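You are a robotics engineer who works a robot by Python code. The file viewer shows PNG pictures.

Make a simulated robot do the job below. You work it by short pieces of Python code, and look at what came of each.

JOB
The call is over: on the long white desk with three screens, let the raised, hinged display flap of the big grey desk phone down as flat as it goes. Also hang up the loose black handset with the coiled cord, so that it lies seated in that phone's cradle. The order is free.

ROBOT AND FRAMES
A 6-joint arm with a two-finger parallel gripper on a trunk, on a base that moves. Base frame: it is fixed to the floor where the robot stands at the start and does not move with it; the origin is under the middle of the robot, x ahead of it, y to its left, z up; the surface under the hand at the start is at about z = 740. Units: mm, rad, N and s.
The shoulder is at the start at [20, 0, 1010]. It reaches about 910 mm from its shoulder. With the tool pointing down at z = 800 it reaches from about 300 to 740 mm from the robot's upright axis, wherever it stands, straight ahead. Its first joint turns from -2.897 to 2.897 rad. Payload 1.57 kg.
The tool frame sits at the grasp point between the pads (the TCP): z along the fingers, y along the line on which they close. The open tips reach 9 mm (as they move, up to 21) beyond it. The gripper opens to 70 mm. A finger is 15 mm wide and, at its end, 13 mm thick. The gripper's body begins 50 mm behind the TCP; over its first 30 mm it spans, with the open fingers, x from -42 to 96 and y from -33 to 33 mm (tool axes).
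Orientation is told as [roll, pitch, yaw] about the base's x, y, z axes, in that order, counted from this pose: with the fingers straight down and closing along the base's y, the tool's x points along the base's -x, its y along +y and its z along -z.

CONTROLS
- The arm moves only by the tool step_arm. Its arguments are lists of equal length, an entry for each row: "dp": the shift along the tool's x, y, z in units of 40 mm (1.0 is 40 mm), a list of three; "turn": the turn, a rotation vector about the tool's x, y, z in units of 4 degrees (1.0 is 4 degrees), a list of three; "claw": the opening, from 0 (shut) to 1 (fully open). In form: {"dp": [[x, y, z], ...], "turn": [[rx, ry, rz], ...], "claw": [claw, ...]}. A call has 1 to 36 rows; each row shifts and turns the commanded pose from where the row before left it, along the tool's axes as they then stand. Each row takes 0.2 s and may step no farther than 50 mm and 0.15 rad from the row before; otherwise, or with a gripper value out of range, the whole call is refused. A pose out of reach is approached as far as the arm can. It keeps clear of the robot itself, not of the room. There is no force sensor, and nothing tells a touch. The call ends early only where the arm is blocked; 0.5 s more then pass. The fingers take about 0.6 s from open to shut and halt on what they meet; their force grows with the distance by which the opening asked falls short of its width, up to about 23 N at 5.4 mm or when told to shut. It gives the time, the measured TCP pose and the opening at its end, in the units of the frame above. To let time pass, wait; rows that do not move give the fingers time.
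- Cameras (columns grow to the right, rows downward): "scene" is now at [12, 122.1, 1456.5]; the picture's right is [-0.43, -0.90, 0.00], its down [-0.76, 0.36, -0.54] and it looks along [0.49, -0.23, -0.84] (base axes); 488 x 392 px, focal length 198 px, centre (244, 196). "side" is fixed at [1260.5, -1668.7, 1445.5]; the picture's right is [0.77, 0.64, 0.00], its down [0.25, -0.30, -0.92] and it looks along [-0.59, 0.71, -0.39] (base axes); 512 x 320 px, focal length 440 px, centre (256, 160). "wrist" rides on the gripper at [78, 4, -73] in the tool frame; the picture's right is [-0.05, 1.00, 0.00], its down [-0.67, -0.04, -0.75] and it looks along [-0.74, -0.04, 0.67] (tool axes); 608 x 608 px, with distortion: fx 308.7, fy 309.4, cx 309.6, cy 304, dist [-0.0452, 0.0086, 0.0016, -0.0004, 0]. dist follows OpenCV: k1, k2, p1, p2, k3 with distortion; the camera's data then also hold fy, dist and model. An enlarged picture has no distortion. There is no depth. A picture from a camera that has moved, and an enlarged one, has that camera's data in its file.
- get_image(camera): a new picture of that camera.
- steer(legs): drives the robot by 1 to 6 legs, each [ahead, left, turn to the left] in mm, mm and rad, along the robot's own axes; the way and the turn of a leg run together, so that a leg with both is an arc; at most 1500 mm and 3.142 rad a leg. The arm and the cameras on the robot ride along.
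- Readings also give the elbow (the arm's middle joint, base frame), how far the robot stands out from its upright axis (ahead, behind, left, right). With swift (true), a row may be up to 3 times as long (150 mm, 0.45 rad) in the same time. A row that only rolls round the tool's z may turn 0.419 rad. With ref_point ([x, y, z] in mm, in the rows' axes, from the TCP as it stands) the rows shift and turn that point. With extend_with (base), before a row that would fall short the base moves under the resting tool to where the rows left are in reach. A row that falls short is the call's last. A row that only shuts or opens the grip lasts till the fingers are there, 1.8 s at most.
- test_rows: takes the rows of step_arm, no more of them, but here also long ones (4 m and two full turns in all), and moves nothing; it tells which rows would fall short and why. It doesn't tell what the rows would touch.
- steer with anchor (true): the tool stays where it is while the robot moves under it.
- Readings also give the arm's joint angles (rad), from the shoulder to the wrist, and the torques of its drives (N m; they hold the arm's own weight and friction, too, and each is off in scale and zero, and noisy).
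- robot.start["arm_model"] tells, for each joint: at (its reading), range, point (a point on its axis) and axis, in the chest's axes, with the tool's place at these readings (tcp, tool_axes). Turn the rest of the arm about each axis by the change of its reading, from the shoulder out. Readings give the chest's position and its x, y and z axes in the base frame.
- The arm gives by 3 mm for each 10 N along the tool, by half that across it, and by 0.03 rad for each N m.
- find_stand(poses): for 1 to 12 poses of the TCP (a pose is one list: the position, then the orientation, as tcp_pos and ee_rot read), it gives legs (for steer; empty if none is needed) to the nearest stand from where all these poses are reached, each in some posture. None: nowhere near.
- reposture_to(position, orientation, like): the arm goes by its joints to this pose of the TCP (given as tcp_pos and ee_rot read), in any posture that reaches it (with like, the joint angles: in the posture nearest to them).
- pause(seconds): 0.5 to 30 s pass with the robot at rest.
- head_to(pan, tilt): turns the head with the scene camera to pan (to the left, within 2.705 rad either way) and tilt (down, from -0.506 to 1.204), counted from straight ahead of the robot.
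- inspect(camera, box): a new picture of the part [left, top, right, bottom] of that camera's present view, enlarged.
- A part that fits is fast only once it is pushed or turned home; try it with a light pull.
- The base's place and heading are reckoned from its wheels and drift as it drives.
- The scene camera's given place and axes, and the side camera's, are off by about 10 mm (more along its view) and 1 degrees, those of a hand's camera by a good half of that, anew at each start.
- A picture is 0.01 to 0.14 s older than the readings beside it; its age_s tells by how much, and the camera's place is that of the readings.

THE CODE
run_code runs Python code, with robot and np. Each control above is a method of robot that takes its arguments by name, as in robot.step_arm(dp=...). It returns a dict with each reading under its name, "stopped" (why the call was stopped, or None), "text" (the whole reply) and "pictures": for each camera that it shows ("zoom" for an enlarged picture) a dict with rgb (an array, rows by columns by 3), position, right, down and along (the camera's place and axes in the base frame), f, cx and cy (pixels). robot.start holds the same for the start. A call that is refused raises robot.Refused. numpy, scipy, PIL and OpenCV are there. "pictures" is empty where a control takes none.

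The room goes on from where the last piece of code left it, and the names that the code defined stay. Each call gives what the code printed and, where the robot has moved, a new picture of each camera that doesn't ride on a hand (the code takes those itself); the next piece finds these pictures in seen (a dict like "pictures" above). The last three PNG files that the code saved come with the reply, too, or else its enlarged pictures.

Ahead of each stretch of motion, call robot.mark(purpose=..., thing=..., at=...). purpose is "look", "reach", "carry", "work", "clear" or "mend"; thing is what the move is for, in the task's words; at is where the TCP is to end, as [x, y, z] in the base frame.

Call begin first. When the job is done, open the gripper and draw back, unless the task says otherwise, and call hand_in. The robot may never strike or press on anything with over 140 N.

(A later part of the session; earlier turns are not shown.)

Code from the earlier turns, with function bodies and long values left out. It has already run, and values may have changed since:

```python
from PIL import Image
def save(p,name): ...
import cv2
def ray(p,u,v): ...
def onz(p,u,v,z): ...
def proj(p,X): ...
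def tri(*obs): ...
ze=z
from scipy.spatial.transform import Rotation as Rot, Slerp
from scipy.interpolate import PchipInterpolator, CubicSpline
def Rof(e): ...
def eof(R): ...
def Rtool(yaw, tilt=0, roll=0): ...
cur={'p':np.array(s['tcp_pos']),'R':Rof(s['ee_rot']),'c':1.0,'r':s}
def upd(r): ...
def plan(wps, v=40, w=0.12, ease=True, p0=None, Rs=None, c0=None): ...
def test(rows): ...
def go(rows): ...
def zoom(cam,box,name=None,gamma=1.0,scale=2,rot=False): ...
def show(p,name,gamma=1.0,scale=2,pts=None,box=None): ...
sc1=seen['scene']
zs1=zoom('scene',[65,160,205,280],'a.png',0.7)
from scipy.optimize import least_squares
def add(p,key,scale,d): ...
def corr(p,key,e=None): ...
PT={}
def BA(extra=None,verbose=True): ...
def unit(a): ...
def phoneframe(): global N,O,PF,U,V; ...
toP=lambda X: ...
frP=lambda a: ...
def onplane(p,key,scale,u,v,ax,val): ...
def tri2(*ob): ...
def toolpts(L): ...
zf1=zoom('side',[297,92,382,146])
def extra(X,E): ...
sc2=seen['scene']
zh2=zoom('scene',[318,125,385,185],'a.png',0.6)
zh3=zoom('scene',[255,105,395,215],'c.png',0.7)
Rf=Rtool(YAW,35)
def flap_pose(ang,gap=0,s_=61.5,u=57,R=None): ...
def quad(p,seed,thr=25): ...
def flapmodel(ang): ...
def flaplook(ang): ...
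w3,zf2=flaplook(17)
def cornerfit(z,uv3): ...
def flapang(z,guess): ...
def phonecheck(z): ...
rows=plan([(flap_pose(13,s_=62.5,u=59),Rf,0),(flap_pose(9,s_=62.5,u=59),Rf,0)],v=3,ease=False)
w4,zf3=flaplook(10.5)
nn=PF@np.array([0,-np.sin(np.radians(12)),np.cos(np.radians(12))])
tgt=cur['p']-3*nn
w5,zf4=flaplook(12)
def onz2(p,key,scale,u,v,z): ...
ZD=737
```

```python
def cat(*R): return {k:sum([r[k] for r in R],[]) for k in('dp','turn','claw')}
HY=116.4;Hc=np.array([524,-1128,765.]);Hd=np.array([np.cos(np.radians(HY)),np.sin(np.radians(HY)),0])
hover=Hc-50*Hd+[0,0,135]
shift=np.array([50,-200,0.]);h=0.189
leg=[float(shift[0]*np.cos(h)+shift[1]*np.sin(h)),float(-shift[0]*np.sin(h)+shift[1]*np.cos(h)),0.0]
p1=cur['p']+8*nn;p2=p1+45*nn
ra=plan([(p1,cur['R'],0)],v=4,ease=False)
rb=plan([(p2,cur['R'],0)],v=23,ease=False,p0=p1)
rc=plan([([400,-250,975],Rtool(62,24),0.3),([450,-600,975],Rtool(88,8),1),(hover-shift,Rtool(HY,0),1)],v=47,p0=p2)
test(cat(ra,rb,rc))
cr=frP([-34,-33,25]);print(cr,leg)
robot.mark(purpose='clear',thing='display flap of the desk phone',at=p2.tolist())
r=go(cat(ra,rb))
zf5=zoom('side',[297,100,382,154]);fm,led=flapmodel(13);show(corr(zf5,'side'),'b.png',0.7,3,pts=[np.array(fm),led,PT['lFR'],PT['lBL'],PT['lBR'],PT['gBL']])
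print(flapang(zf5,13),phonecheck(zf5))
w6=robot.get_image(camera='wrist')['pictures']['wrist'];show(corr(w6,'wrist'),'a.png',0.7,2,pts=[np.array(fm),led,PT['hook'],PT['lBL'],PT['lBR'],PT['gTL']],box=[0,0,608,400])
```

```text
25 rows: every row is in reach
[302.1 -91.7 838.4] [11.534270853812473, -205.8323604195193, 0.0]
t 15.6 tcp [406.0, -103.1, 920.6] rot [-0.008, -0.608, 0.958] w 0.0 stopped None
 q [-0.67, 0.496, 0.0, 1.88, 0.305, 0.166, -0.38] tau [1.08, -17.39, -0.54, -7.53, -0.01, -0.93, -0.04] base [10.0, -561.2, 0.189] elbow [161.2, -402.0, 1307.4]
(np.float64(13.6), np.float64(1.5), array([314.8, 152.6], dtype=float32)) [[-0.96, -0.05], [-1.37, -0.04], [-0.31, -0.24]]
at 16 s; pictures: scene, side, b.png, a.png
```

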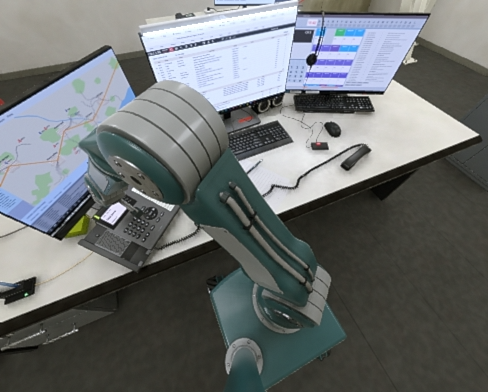

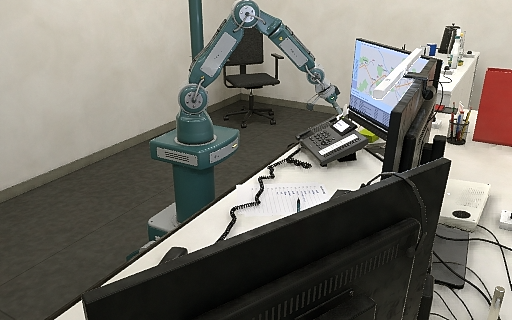

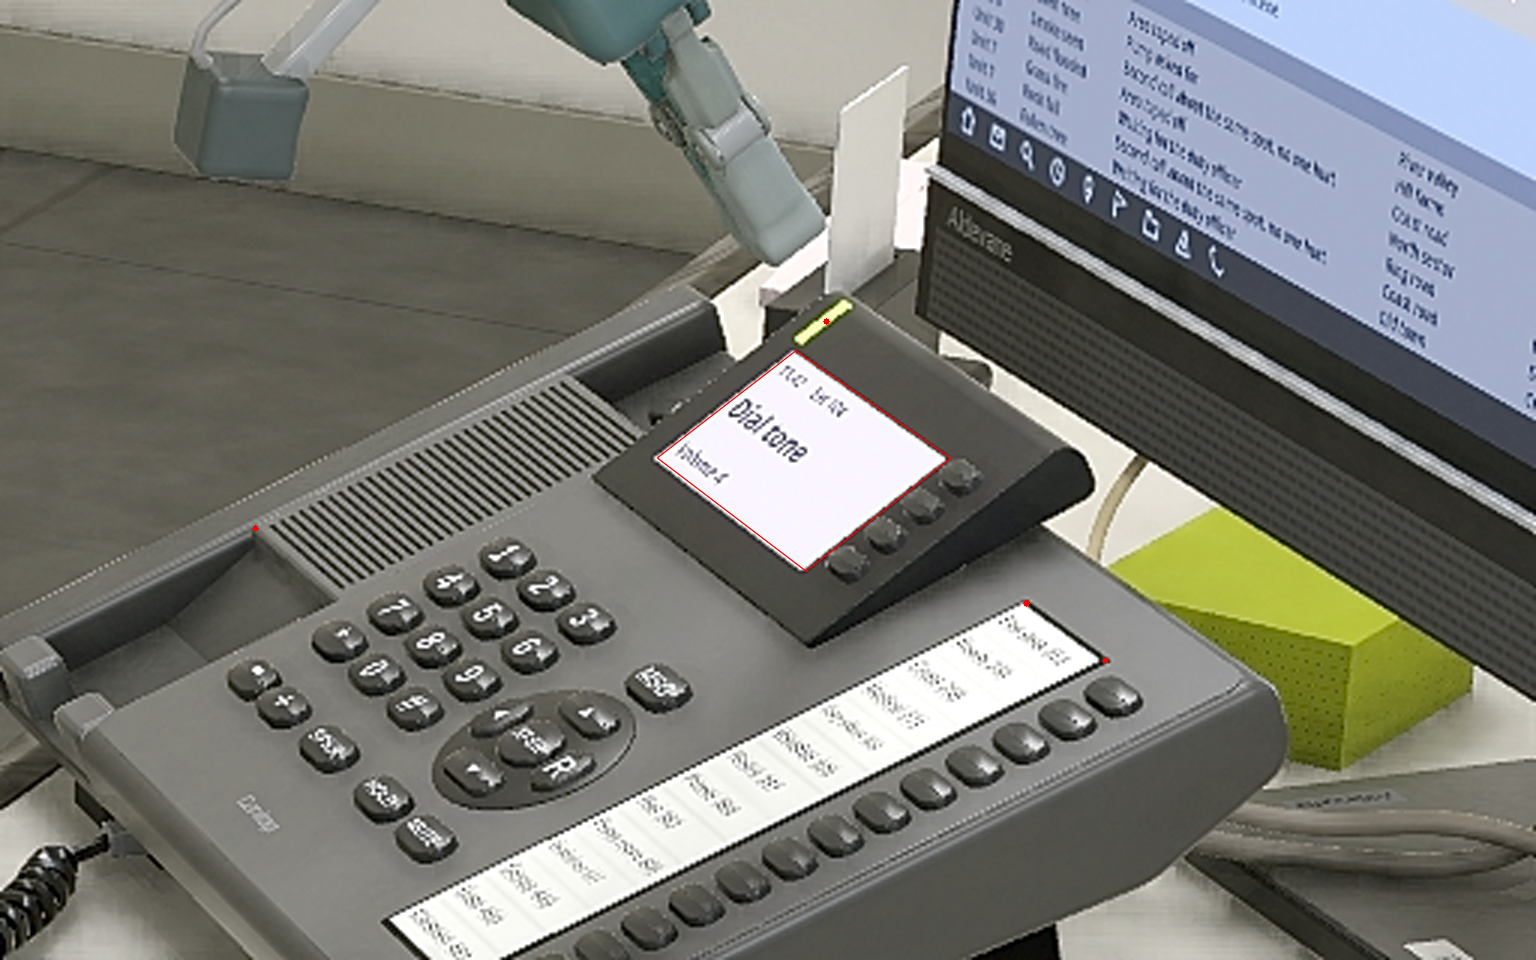

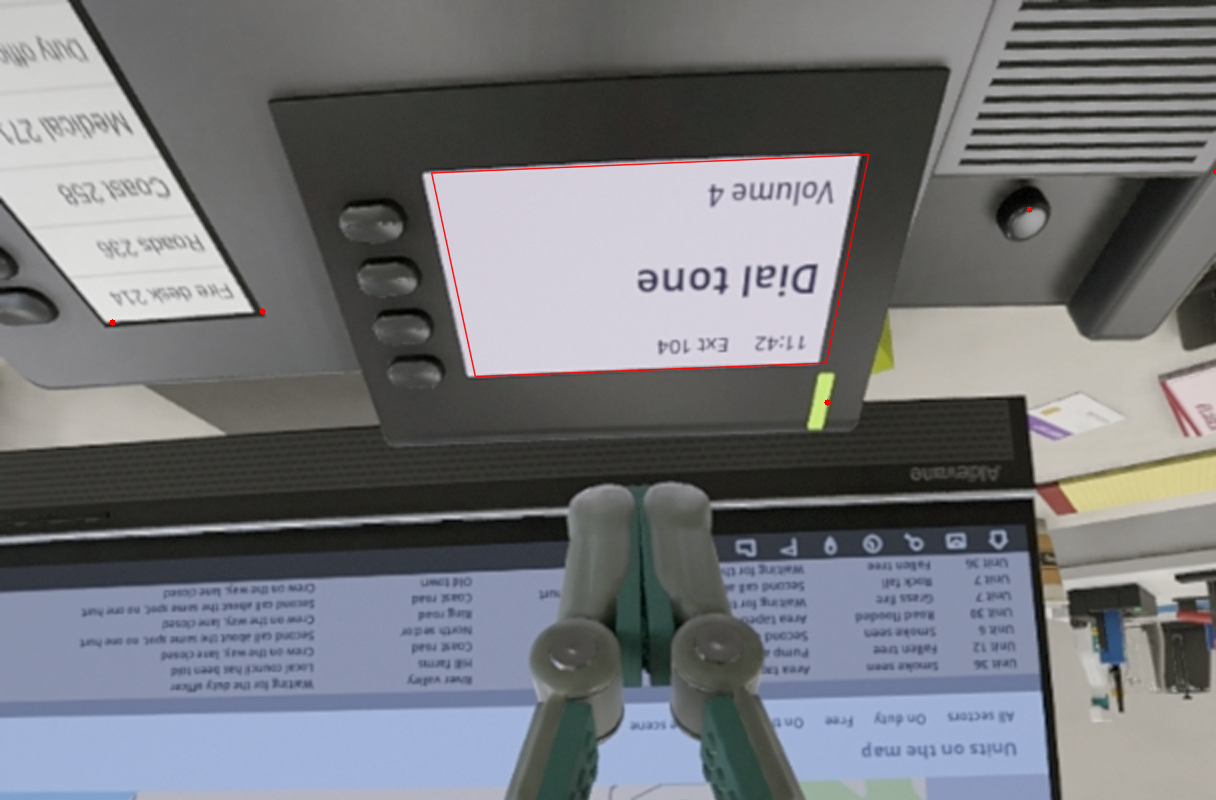

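```python
rc=plan([([400,-250,975],Rtool(62,24),0.3),([450,-600,975],Rtool(88,8),1),(hover-shift,Rtool(HY,0),1)],v=47)
robot.mark(purpose='reach',thing='loose black handset',at=hover.tolist())
r=go(rc)
if not r['stopped']:
    w7=robot.get_image(camera='wrist')['pictures']['wrist']
    r=robot.steer(legs=[leg]);upd(r);print(r['chest position'])
    w8=robot.get_image(camera='wrist')['pictures']['wrist'];show(w8,'a.png',0.7,2)
    T8=(cur['p'].copy(),cur['R'].copy())
    zs4=zoom('scene',[20,175,150,280],'b.png',0.7)
```

```text
t 20.4 tcp [499.5, -971.4, 892.9] rot [0.002, -0.007, 2.029] w 69.5 stopped None
 q [0.909, 0.836, 0.0, 1.234, 0.002, 1.079, -2.749] tau [0.32, -23.56, -0.66, -7.51, -0.09, -0.37, 0.06] base [10.0, -561.2, 0.189] elbow [251.9, -751.9, 1225.0]
t 22.6 tcp [550.8, -1166.6, 893.7] rot [0.002, -0.005, 2.034] w 69.5 stopped None
 q [0.909, 0.836, 0.0, 1.232, 0.002, 1.079, -2.749] tau [0.92, -23.14, -0.91, -8.15, 0.06, -0.23, -0.05] base [58.8, -758.8, 0.192] elbow [299.0, -948.9, 1223.6]
[59.4, -760.0, 1009.1]
at 23 s; pictures: scene, side, a.png, b.png
```

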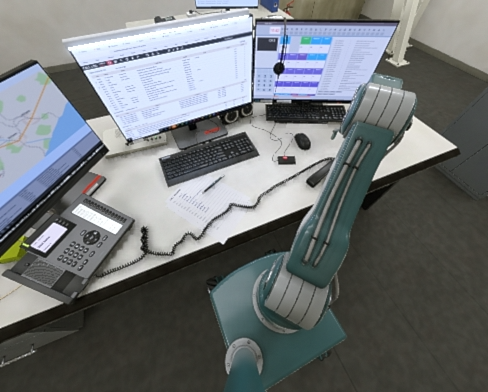

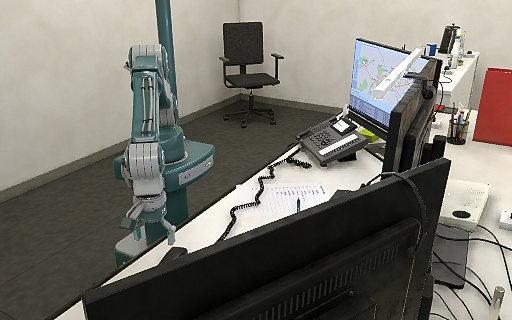

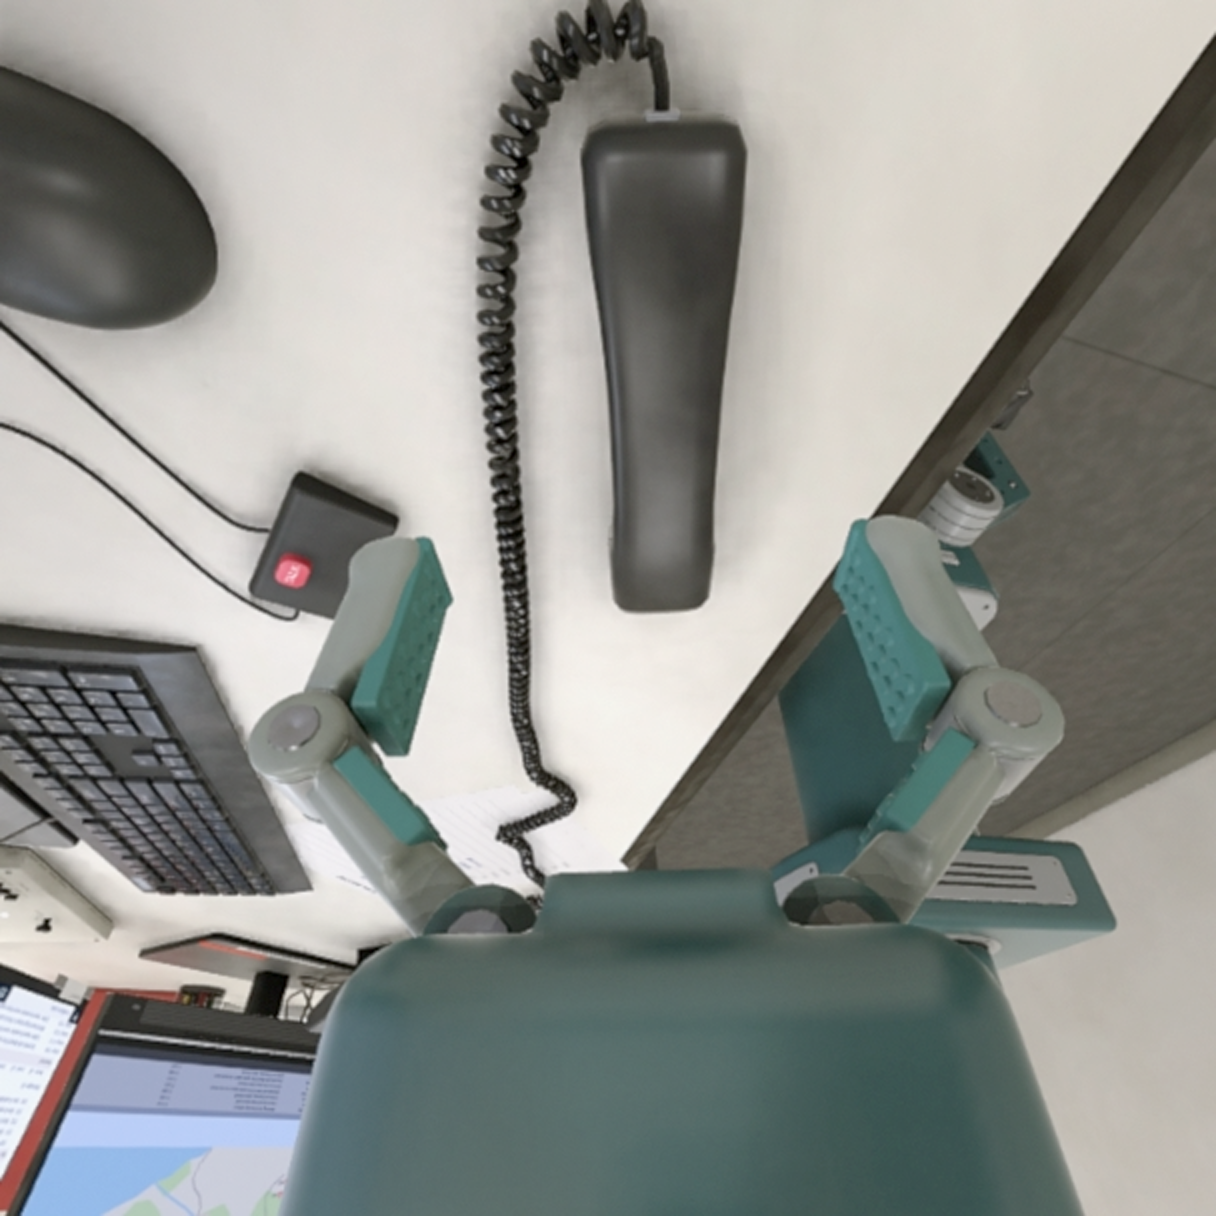

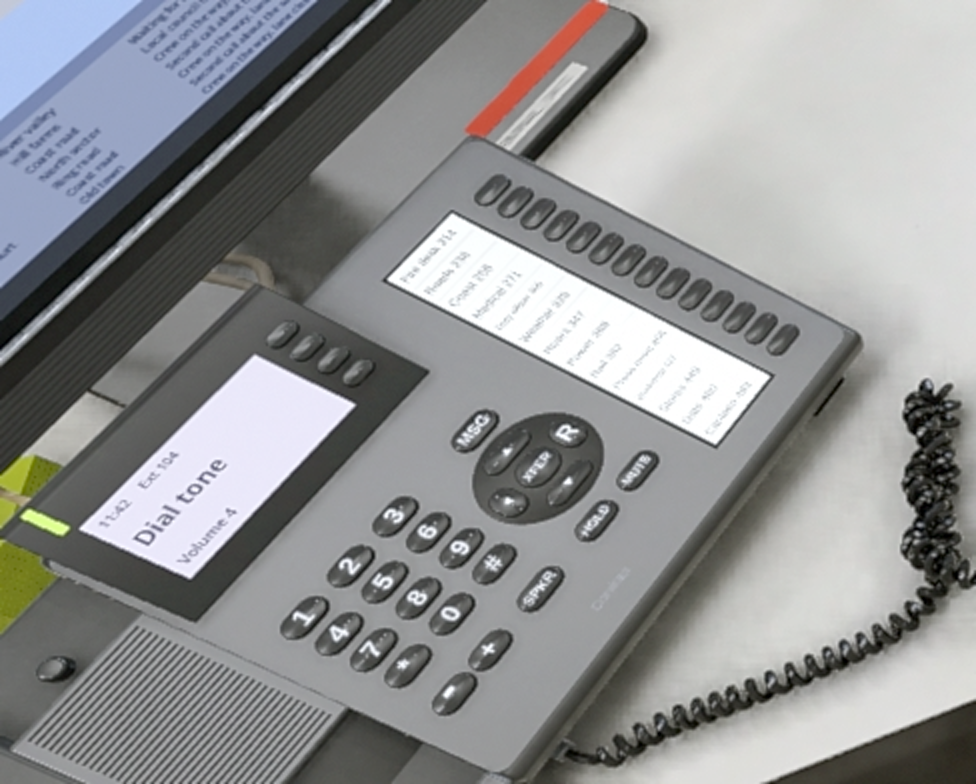

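```python
sc3=seen['scene']
zw8=zoom('wrist',[220,20,430,320],'a.png',0.5,2)
zh4=zoom('scene',[296,150,346,195],'b.png',0.5,2)
show(zh2,'c.png',0.45,3,box=[150,105,395,315])
```

```text
at 23 s; pictures: a.png, b.png, c.png
```

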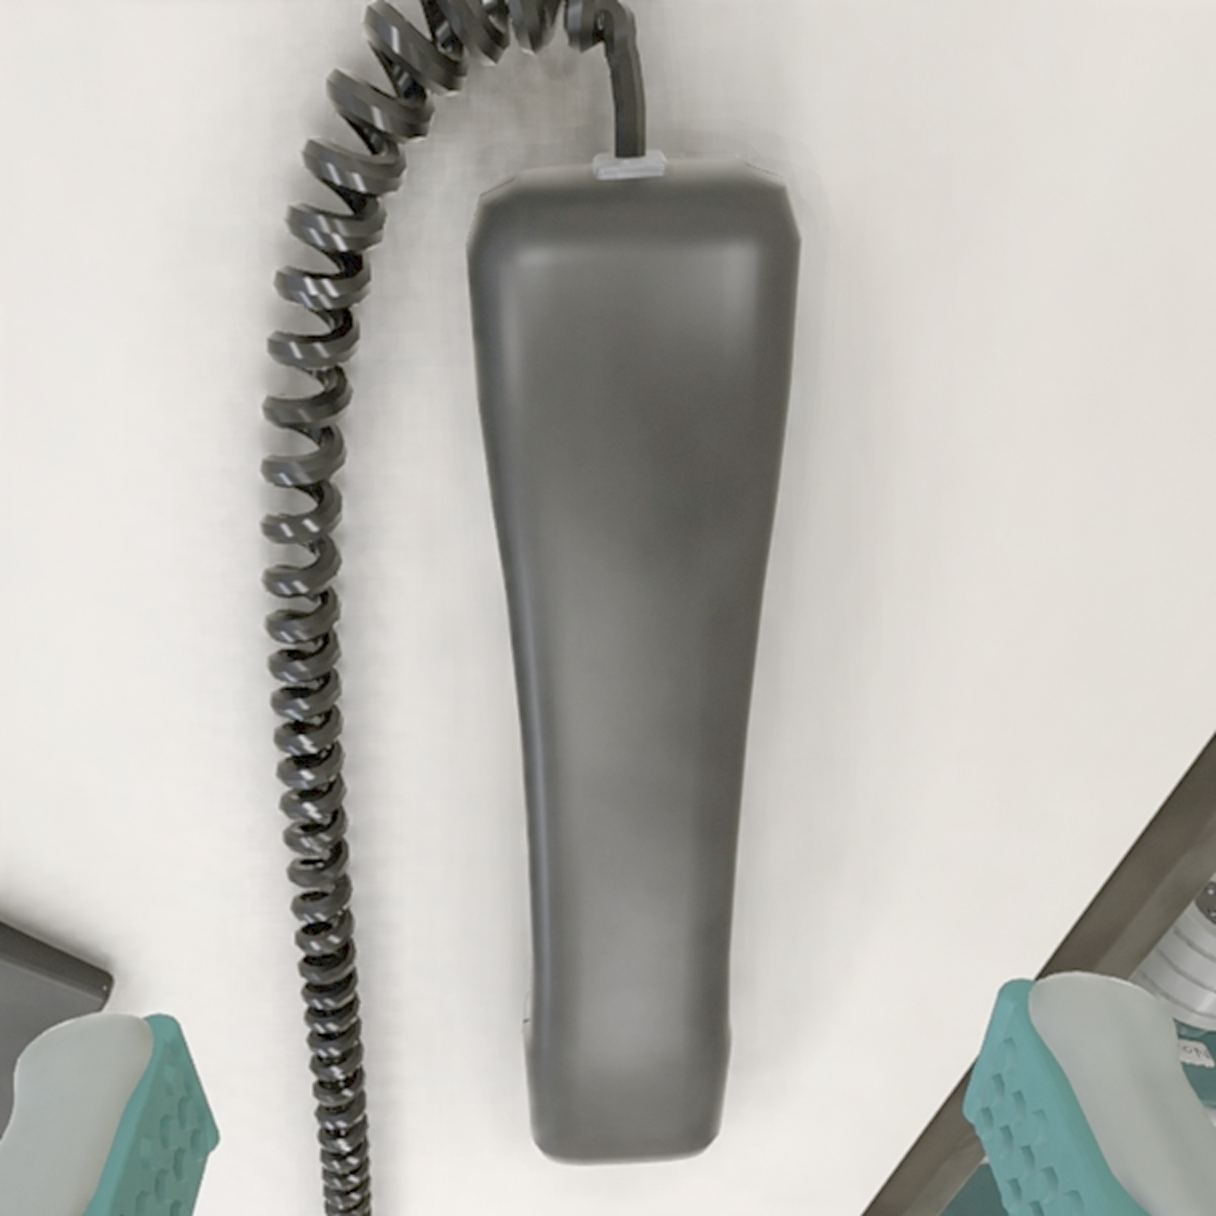

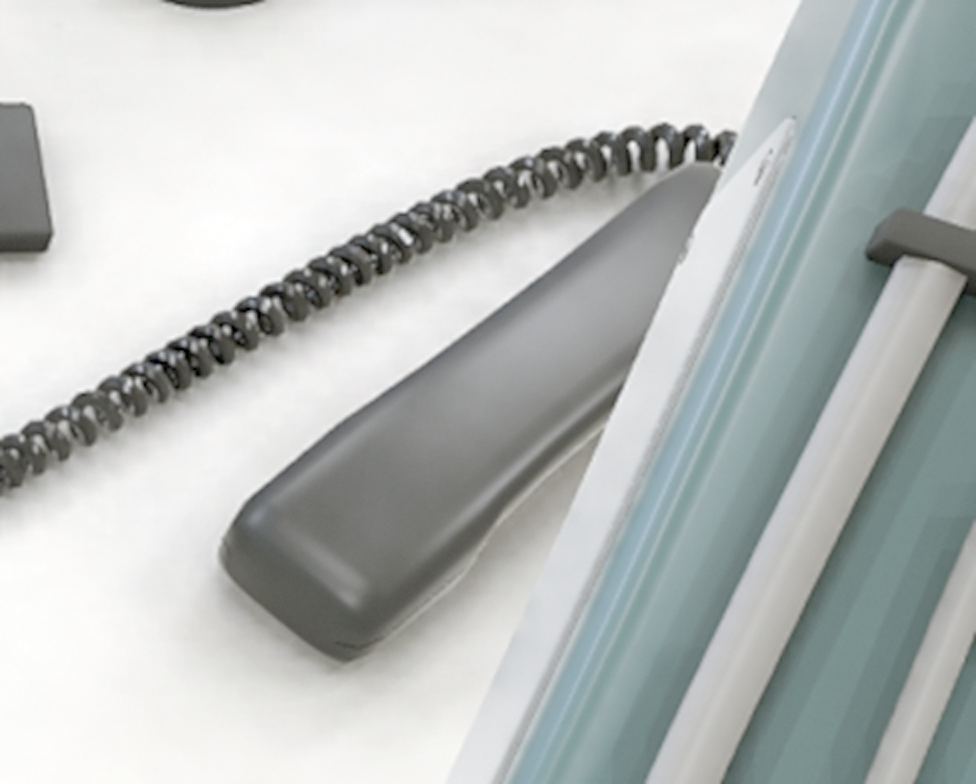

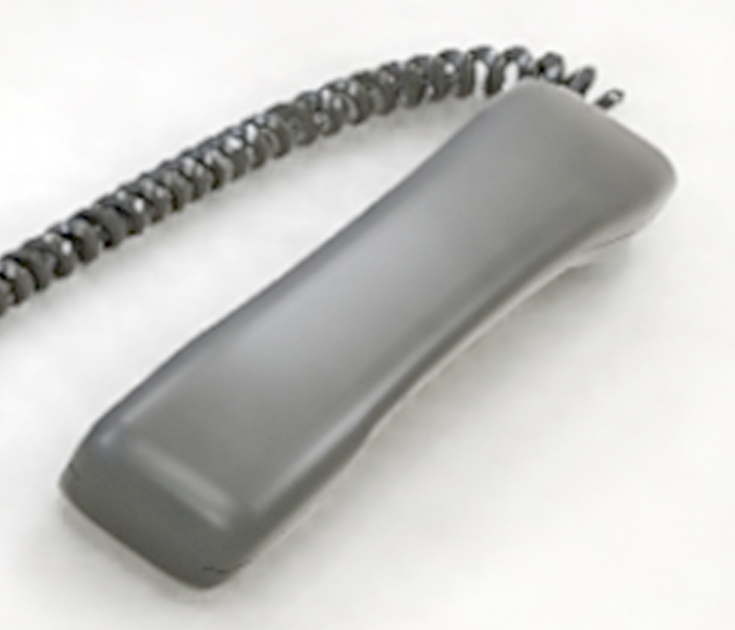

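```python
F4={'k1':(305,617),'k2':(350,566),'k3':(395,516),'ks':(407,664),'kh':(494,563),'k0':(451,613),'km':(454,693),'mute':(638,470),'msg':(475,430),'xfer':(538,467),'lFL':(717,447),'lFR':(773,378),'lBL':(387,282),'lBR':(455,211),'lk1':(781,339),'lk14':(491,190),'gTR':(135,614),'gBR':(347,711),'fBL':(198,622),'fBR':(429,371)}
q4=corr(zs4,'scene');B0=np.array([59,-760,0.])
def drift(x,X): return Rot.from_euler('z',x[2]).apply(np.array(X)-B0)+B0+[x[0],x[1],0]
so=least_squares(lambda x:np.concatenate([proj(q4,drift(x,PT[k]))-((np.array(uv)+.5)/2-.5) for k,uv in F4.items()]),[0,0,0.]);DR=so.x
print(DR[:2],np.degrees(DR[2]),np.sqrt((so.fun**2).mean()),drift(DR,O)-O)
def dcam(q):
    q=dict(q);q['position']=drift(DR,q['position']);M=Rot.from_euler('z',DR[2])
    for k in('right','down','along'): q[k]=M.apply(q[k])
    return q
qa=corr(zw8,'wrist');qb=dcam(corr(zh2,'scene'));qc=corr(zh4,'scene');qs=dcam(corr(ze,'side'))
def t3(*ob): return tri(*[(q,(u+.5)/s_-.5,(v+.5)/s_-.5) for q,s_,u,v in ob])
q8=corr(w8,'wrist')
print('talk btn',t3((q8,2,292,571),(qb,2,55,246)))
print('talk corner',t3((q8,2,398,520),(qb,2,193,318),(qc,2,52,238)))
print('cord start',t3((qa,2,618,12),(qb,2,712,273)))
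def mask(p,thr):
    g=cv2.GaussianBlur(p['rgb'].astype(np.float32).mean(2),(0,0),0.6);return g
def outline(p,seed,thr,k=0):
    g=cv2.resize(mask(p,thr),None,fx=2,fy=2,interpolation=cv2.INTER_CUBIC);m=(g<thr).astype(np.uint8)
    if k: m=cv2.morphologyEx(m,cv2.MORPH_OPEN,cv2.getStructuringElement(cv2.MORPH_ELLIPSE,(k,k)))
    cs,_=cv2.findContours(m,cv2.RETR_EXTERNAL,cv2.CHAIN_APPROX_NONE)
    return [c for c in cs if cv2.pointPolygonTest(c,seed,False)>=0][0][:,0].astype(float)
ca=outline(zw8,(630,600),140,0)
ca=ca[(ca[:,0]>460)&(ca[:,0]<810)&(ca[:,1]>155)]
for z in(750,760,770):
    X=np.array([onz(qa,(u+.5)/2-.5,(v+.5)/2-.5,z) for u,v in ca]);a=(X-Hc)@Hd;b=(X-Hc)@np.cross([0,0,1],Hd)
    print(z,'ends',a.min().round(1),a.max().round(1))
    print([(t,round(b[abs(a-t)<2].max()-b[abs(a-t)<2].min(),1),round((b[abs(a-t)<2].max()+b[abs(a-t)<2].min())/2,1)) for t in range(-80,101,20) if (abs(a-t)<2).sum()>2])
show(w7,'a.png',0.6,2,box=[100,0,508,300])
```

```text
[-2.6 -1.1] -0.022189837100470983 0.9008212901001098 [-2.3 -1.2  0. ]
talk btn (array([ 644.8, -986.2,  757.9]), [0.8, 0.8])
talk corner (array([  605. , -1027.7,   747.9]), [0.3, 0.8, 1.0])
cord start (array([  571.9, -1223.9,   759.2]), [0.3, 0.3])
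750 ends -90.9 121.5
[(-80, np.float64(0.4), np.float64(27.4)), (-60, np.float64(0.3), np.float64(-21.5)), (-40, np.float64(51.1), np.float64(5.5)), (-20, np.float64(49.1), np.float64(5.8)), (0, np.float64(45.8), np.float64(4.8)), (20, np.float64(44.7), np.float64(4.3)), (40, np.float64(45.5), np.float64(4.3)), (60, np.float64(48.7), np.float64(3.5)), (80, np.float64(50.9), np.float64(3.8)), (100, np.float64(49.9), np.float64(3.7))]
760 ends -92.5 110.0
[(-80, np.float64(1.2), np.float64(26.3)), (-60, np.float64(50.6), np.float64(4.3)), (-40, np.float64(48.2), np.float64(4.9)), (-20, np.float64(46.6), np.float64(5.2)), (0, np.float64(43.4), np.float64(4.0)), (20, np.float64(43.1), np.float64(3.6)), (40, np.float64(45.3), np.float64(2.8)), (60, np.float64(47.6), np.float64(2.7)), (80, np.float64(48.1), np.float64(3.2)), (100, np.float64(46.7), np.float64(3.0))]
770 ends -94.1 98.6
[(-80, np.float64(47.4), np.float64(1.9)), (-60, np.float64(47.8), np.float64(3.8)), (-40, np.float64(45.4), np.float64(4.4)), (-20, np.float64(42.9), np.float64(4.0)), (0, np.float64(41.8), np.float64(3.5)), (20, np.float64(42.0), np.float64(3.5)), (40, np.float64(44.0), np.float64(2.3)), (60, np.float64(46.1), np.float64(2.6)), (80, np.float64(45.3), np.float64(2.4)), (100, np.float64(19.2), np.float64(0.2))]
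at 23 s; pictures: a.png
```

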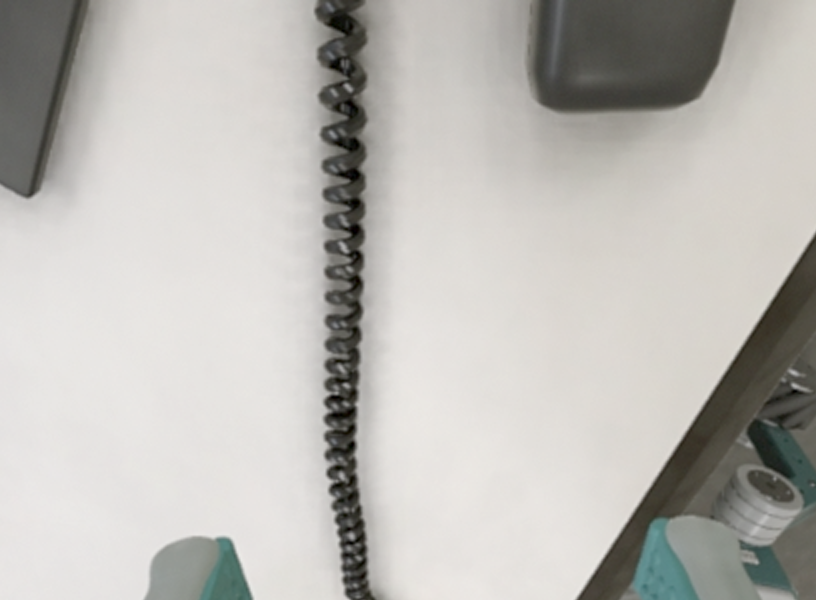

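```python
def px(c): return (np.array(c,float)+.5)/2-.5
def rays(q,c):
    D=np.array([ray(q,u,v)[1] for u,v in px(c)]);return np.array(q['position']),D
cA=outline(zw8,(630,600),150);cA=cA[(cA[:,0]>460)&(cA[:,0]<810)&(cA[:,1]>150)&~((cA[:,1]<190)&(abs(cA[:,0]-630)<45))]
cB=outline(zh2,(540,430),150,15);cB=cB[~((cB[:,1]<290)&(cB[:,0]<715))&(cB[:,0]>330)&(cB[:,1]>255)]
cC=outline(zh4,(450,450),150,15);cC=cC[(cC[:,0]<590)&(cC[:,0]>210)&(cC[:,1]>240)&(cC[:,1]>-0.55*cC[:,0]+545)]
c7=outline(w7,(830,50),130);c7=c7[(c7[:,1]>4)]
cS=np.array([(225,478),(262,420),(300,368),(335,325),(365,295),(395,284),(440,286),(490,292),(525,303),(540,325),(541,350)],float)
q7=dcam(corr(w7,'wrist'))
views=[(qa,cA[::25],zw8),(qb,cB[::14],zh2),(qc,cC[::14],zh4),(q7,c7[::14],w7),(qs,cS,ze)]
RY=[rays(q,c) for q,c,_ in views]
KN=np.array([-100,-80,-55,-25,0,25,50,75,100.])
def hframe(x):
    yaw=np.radians(HY+x[2]);d=np.array([np.cos(yaw),np.sin(yaw),0]);l=np.cross([0,0,1],d)
    return np.array([*(Hc+x[0]*Hd+x[1]*np.cross([0,0,1],Hd))[:2],0]),np.array([d,l,[0,0,1]]).T
def sdf(x,L):
    a,b,z=L[...,0],L[...,1],L[...,2];ac=np.clip(a,-100,100)
    hw=PchipInterpolator(KN,x[5:14])(ac);top=PchipInterpolator(KN,x[14:23])(ac);bot=PchipInterpolator(KN,x[23:32])(ac)
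    rr=x[4];q=np.stack([abs(a)-x[3]+rr,abs(b)-hw+rr,abs(z-(top+bot)/2)-(top-bot)/2+rr],-1)
    return np.linalg.norm(np.maximum(q,0),axis=-1)+np.minimum(q.max(-1),0)-rr
x0=np.concatenate([[3,3,0,97,9],[24,24,24,22,21,21,23,24,23],[768,772,776,778,779,779,778,776,772],[746,740,745,755,757,756,742,740,740]]).astype(float)
ZS=np.linspace(735,790,70)
def res(x):
    o,M=hframe(x);out=[]
    for i,(c,D) in enumerate(RY):
        P=c+D[:,None,:]*((ZS[None,:]-c[2])/D[:,2:3])[...,None]
        out.append(sdf(x,(P-o)@M).min(1)*(0.4 if i==4 else 1))
    out+= [np.diff(x[5:14],2)/4,np.diff(x[14:23],2)/3,(x[23:32]-x0[23:32])/4,[(x[4]-9)/3]]
    return np.concatenate(out)
so=least_squares(res,x0,loss='soft_l1',f_scale=0.7,diff_step=None);HX=so.x
print(HX[:5],'\nhw',HX[5:14],'\ntop',HX[14:23],'\nbot',HX[23:32],np.sqrt((so.fun**2).mean()))
Ho,HM=hframe(HX);print(Ho,HY+HX[2])
from skimage import measure
```

```text
[ 11.6   5.2   0.4 102.9   8. ] 
hw [22.3 25.8 24.1 22.3 22.1 26.9 26.6 27.7 15.8] 
top [767.4 771.  775.  778.6 779.8 775.8 771.7 768.2 760.9] 
bot [746.2 735.8 718.7 750.6 758.6 741.7 737.5 737.5 742.9] 8.482616166245304
[  514.2 -1119.9     0. ] 116.80766892026051
Traceback (most recent call last):
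  File "code23", line 34, in <module>
    from skimage import measure
ModuleNotFoundError: No module named 'skimage'
at 23 s; pictures: none, as the robot has not moved
```

```python
ims=[];i0=0
for q,c,p in views:
    im=cv2.resize((np.clip((p['rgb']/255.)**0.6,0,1)*255).astype(np.uint8),None,fx=2,fy=2)
    rs=so.fun[i0:i0+len(c)];i0+=len(c);print(np.abs(rs).max(),np.median(np.abs(rs)))
    for (u,v),e in zip(c,rs): cv2.circle(im,(int(u),int(v)),4,(255,0,0) if abs(e)>2 else (0,200,0),-1)
    ims.append(cv2.resize(im,(int(im.shape[1]*600/im.shape[0]),600)))
Image.fromarray(np.hstack(ims[:2])).save('a.png');Image.fromarray(np.hstack(ims[2:4])).save('b.png')
```

```text
7.030161499347444 0.5593311150900324
39.92490377257701 2.2875311393166857
2.7970648290790816 0.36120713356389356
2.9150285439092656 0.8963928651294752
1.400383880990107 0.9077456513841651
at 23 s; pictures: a.png, b.png
```

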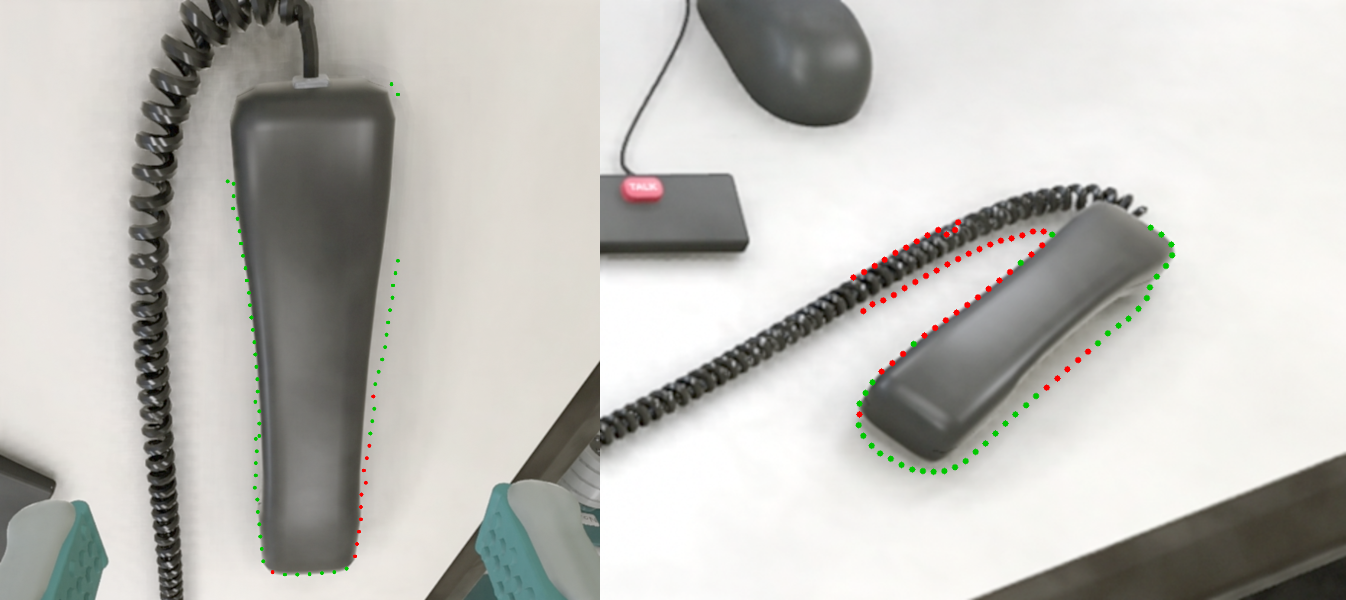

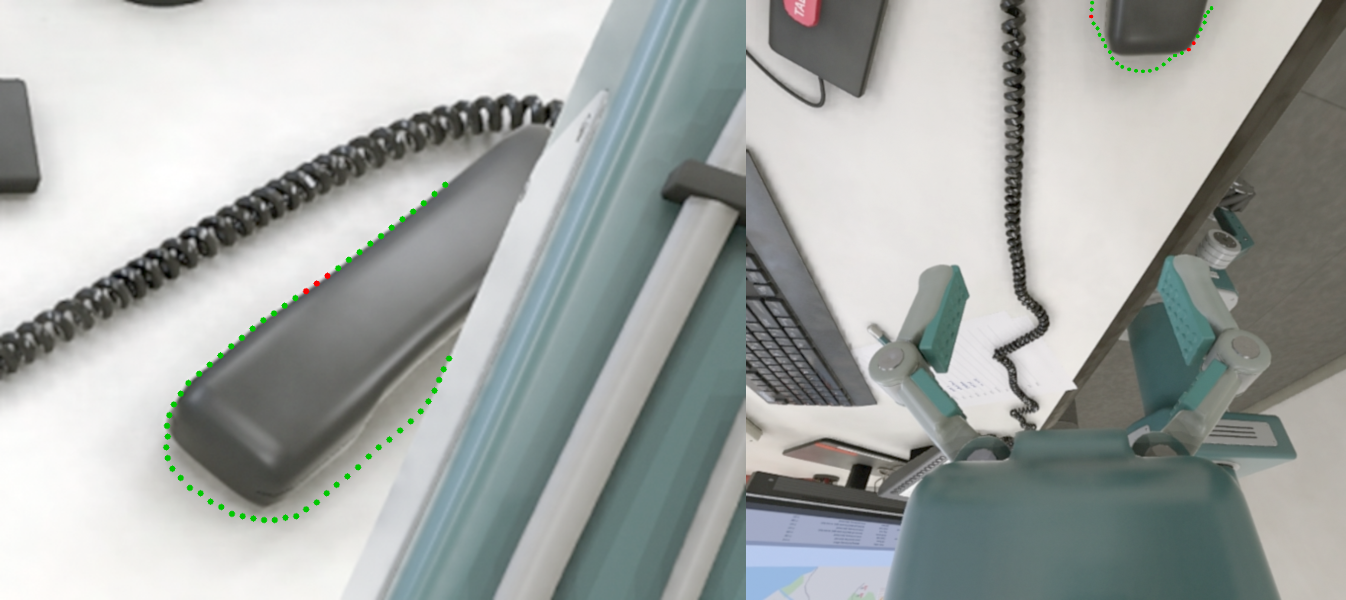

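```python
cA=np.array([(478,198),(468,240),(470,310),(479,400),(492,500),(507,600),(519,700),(527,800),(531,900),(532,980),(526,1040),(530,1120),(545,1156),(590,1163),(660,1161),(705,1152),(721,1130),(729,1050),(730,980),(735,880),(743,770),(755,660),(771,550),(786,440),(797,330),(801,240),(786,185),(740,162),(520,170)],float)
cB=np.array([(340,535),(352,508),(370,487),(420,443),(480,400),(540,356),(580,323),(610,293),(650,266),(680,270),(720,292),(748,315),(751,333),(738,355),(715,372),(680,390),(640,417),(600,452),(560,492),(520,532),(480,570),(450,597),(432,602),(400,585),(360,560)],float)
cC=np.array([(220,550),(232,520),(250,497),(330,430),(400,380),(480,320),(550,270),(600,228),(660,180),(350,660),(310,643),(260,603),(228,572),(400,628),(465,575),(500,520),(550,475),(595,440)],float)
c7=np.array([(530,5),(528,50),(535,90),(550,108),(600,111),(660,108),(698,100),(718,65),(733,5)],float)+[200,0]
views=[(qa,cA,zw8),(qb,cB,zh2),(qc,cC,zh4),(q7,c7,w7),(qs,cS,ze)]
RY=[rays(q,c) for q,c,_ in views]
so=least_squares(res,x0,loss='soft_l1',f_scale=0.7);HX=so.x
print(HX[:5],'\nhw',HX[5:14],'\ntop',HX[14:23],'\nbot',HX[23:32],np.sqrt((so.fun**2).mean()))
Ho,HM=hframe(HX);print(Ho,HY+HX[2])
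i0=0
for q,c,p in views: print(so.fun[i0:i0+len(c)]);i0+=len(c)
print('plug',HM.T@(onz(qa,*px((630,165)),759)-Ho))
print('cord at waist',[HM.T@(onz(qa,*px(uv),746)-Ho) for uv in[(342,500),(341,600),(341,700),(346,800)]])
```

```text
[ 7.3  3.6  0.7 98.6 10.4] 
hw [25.3 23.4 21.6 20.2 20.2 20.1 22.4 23.  25. ] 
top [769.5 772.2 775.4 778.2 780.5 781.4 779.5 774.6 768.6] 
bot [745.4 738.9 746.1 752.1 755.7 756.  742.4 746.3 741.6] 0.9952198918480577
[  517.5 -1123.1     0. ] 117.08105301246533
[ 0.3 -0.3 -0.2  0.4  0.4  0.1  0.1 -0.1  0.5  0.5  1.7  1.8  0.3 -1.1
 -0.9 -1.9 -1.8 -1.5 -0.9 -1.2 -1.1 -0.4 -0.1  0.1 -0.4 -1.3 -0.5 -0.3
  0.5]
[-0.5 -1.7 -1.2 -1.1 -1.3 -2.5 -2.3 -1.8 -2.8 -0.1  0.5  0.2  1.1  1.7
  0.4 -0.2  0.8  1.6  2.3 -0.   0.6  0.2  0.3 -0.1  0.5]
[ 0.7  0.6  1.2  1.1  0.8  1.   0.8  0.9  0.3 -0.6 -0.1 -0.1 -0.3 -0.2
 -0.1 -2.4 -0.2 -0. ]
[-1.2 -2.  -2.  -0.3  0.9  0.8  2.6  1.9  1.9]
[ 0.4  0.6  0.2  0.4  0.4  0.1  0.4  0.5  0.1 -0.3 -0.5]
plug [-99.5  -0.7 759. ]
cord at waist [array([-55.5, -48.8, 746. ]), array([-38.8, -52. , 746. ]), array([-19.9, -55.4, 746. ]), array([  1.7, -58.3, 746. ])]
at 23 s; pictures: none, as the robot has not moved
```

```python
def fitpose(rs,x):
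    def f(y):
        xx=x.copy();xx[:3]=y;o,M=hframe(xx);out=[]
        for c,D in rs:
            P=c+D[:,None,:]*((ZS[None,:]-c[2])/D[:,2:3])[...,None];out.append(sdf(xx,(P-o)@M).min(1))
        return np.concatenate(out)
    so=least_squares(f,x[:3]);xx=x.copy();xx[:3]=so.x;print(so.x,np.sqrt((so.fun**2).mean()));return xx
HX2=fitpose(RY[:1],HX);Ho,HM=hframe(HX2);gy=HY+HX2[2];print(Ho,gy)
G=Ho+[0,0,778.5];Rg=Rtool(gy,0)
rows=plan([(G+[0,0,50]-HM[:,0]*5,Rg,1),(G+[0,0,20],Rg,1),(G,Rg,1)],v=24)
test(rows)
robot.mark(purpose='reach',thing='loose black handset',at=G.tolist())
r=go(rows);print(G,eof(Rg).tolist())
w9=robot.get_image(camera='wrist')['pictures']['wrist'];T9=(cur['p'].copy(),cur['R'].copy())
def hlines(o,M,x=None):
    x=HX if x is None else x
    A=np.linspace(-95,95,20);f=lambda k:PchipInterpolator(KN,x[k:k+9])(A)
    L=[np.stack([A,sg*f(5),f(14)-11],1)@M.T+o for sg in(1,-1)]+[np.stack([A,0*A,f(14)],1)@M.T+o]
    return L
show(corr(w9,'wrist'),'a.png',0.6,2,pts=hlines(Ho,HM),box=[0,0,608,480])
zg3=zoom('side',[120,205,215,275]);show(dcam(corr(zg3,'side')),'b.png',0.6,2,pts=hlines(Ho,HM)+toolpts([[0,35,9],[0,-35,9]]))
```

```text
[6.8 2.8 0.2] 0.5179143988439919
[  518.4 -1123.1     0. ] 116.59376086436109
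7 rows: every row is in reach
t 24.5 tcp [520.7, -1121.4, 778.7] rot [0.002, -0.005, 2.034] w 69.5 stopped None
 q [0.887, 0.885, 0.0, 1.511, 0.002, 0.75, -2.728] tau [1.11, -22.32, -1.01, -5.92, -0.03, -0.34, -0.04] base [58.8, -758.3, 0.192] elbow [311.9, -948.9, 1211.1]
[  518.4 -1123.1   778.5] [0.0, 0.0, 2.0349450143660106]
at 25 s; pictures: scene, side, a.png, b.png
```

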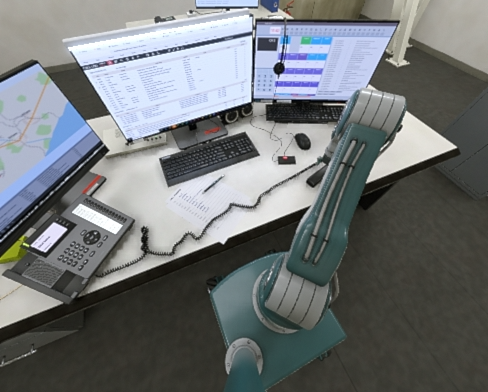

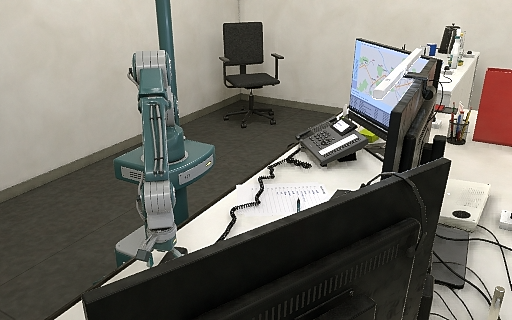

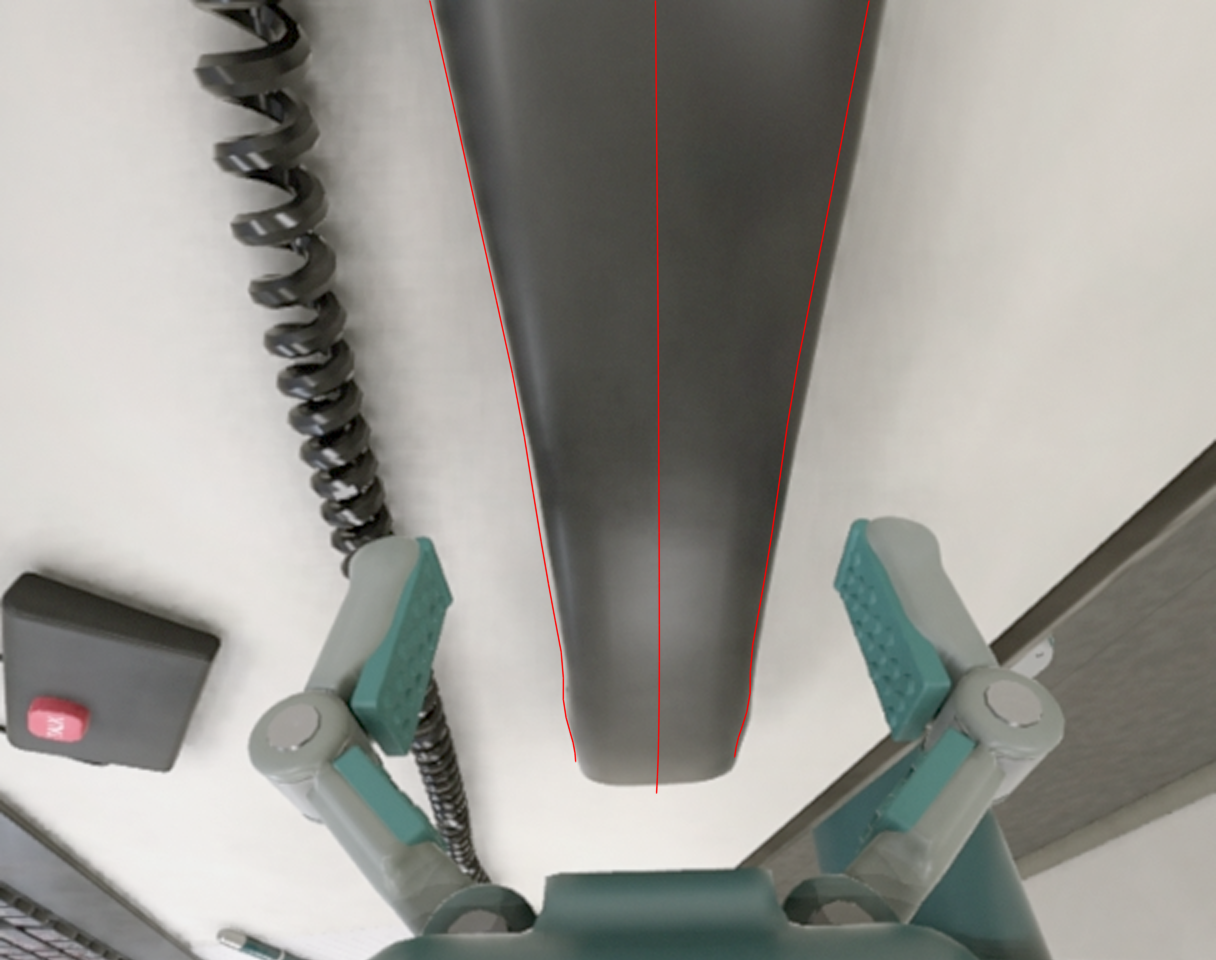

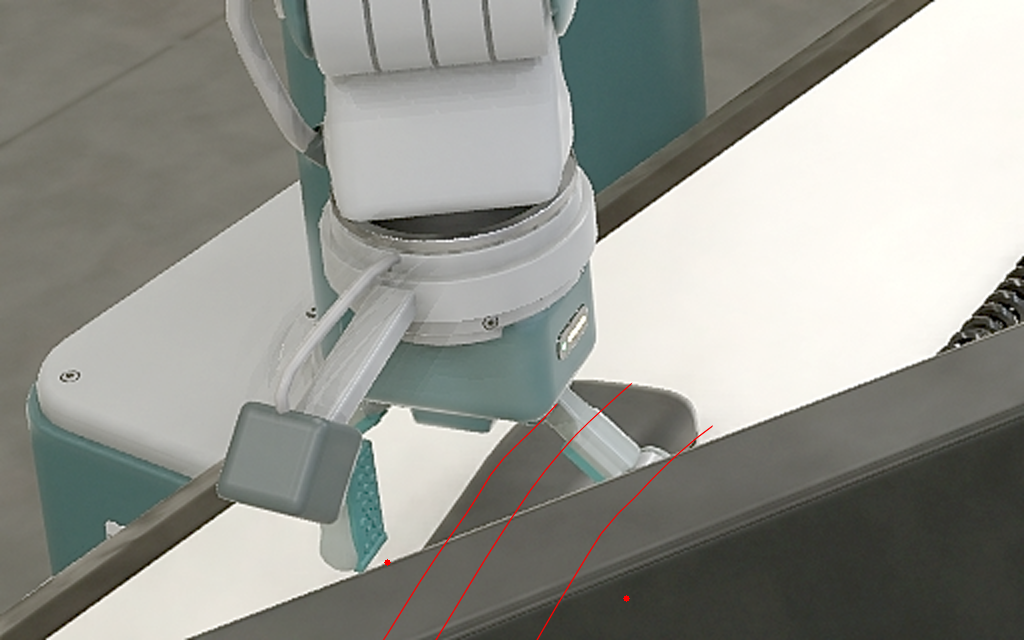

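```python
robot.mark(purpose='reach',thing='loose black handset',at=(cur['p']+3.8*cur['R'][:,1]).tolist())
r=go(dict(dp=[[0,3.8/40,0],[0,0,0],[0,0,0]],turn=[[0,0,0]]*3,claw=[0.8,0.6,0.0]))
w10=robot.get_image(camera='wrist')['pictures']['wrist'];T10=(cur['p'].copy(),cur['R'].copy())
show(corr(w10,'wrist'),'a.png',0.6,2,pts=hlines(Ho,HM),box=[0,0,608,480])
zg4=zoom('scene',[295,130,365,195],'b.png',0.6)
```

```text
t 25.6 tcp [516.6, -1123.5, 779.1] rot [-0.003, -0.003, 2.035] w 43.1 stopped None
 q [0.895, 0.88, 0.0, 1.52, 0.009, 0.742, -2.742] tau [1.34, -21.87, -0.64, -6.75, -0.02, -0.21, -0.07] base [58.8, -758.3, 0.192] elbow [307.3, -949.4, 1211.0]
at 26 s; pictures: scene, side, a.png, b.png
```

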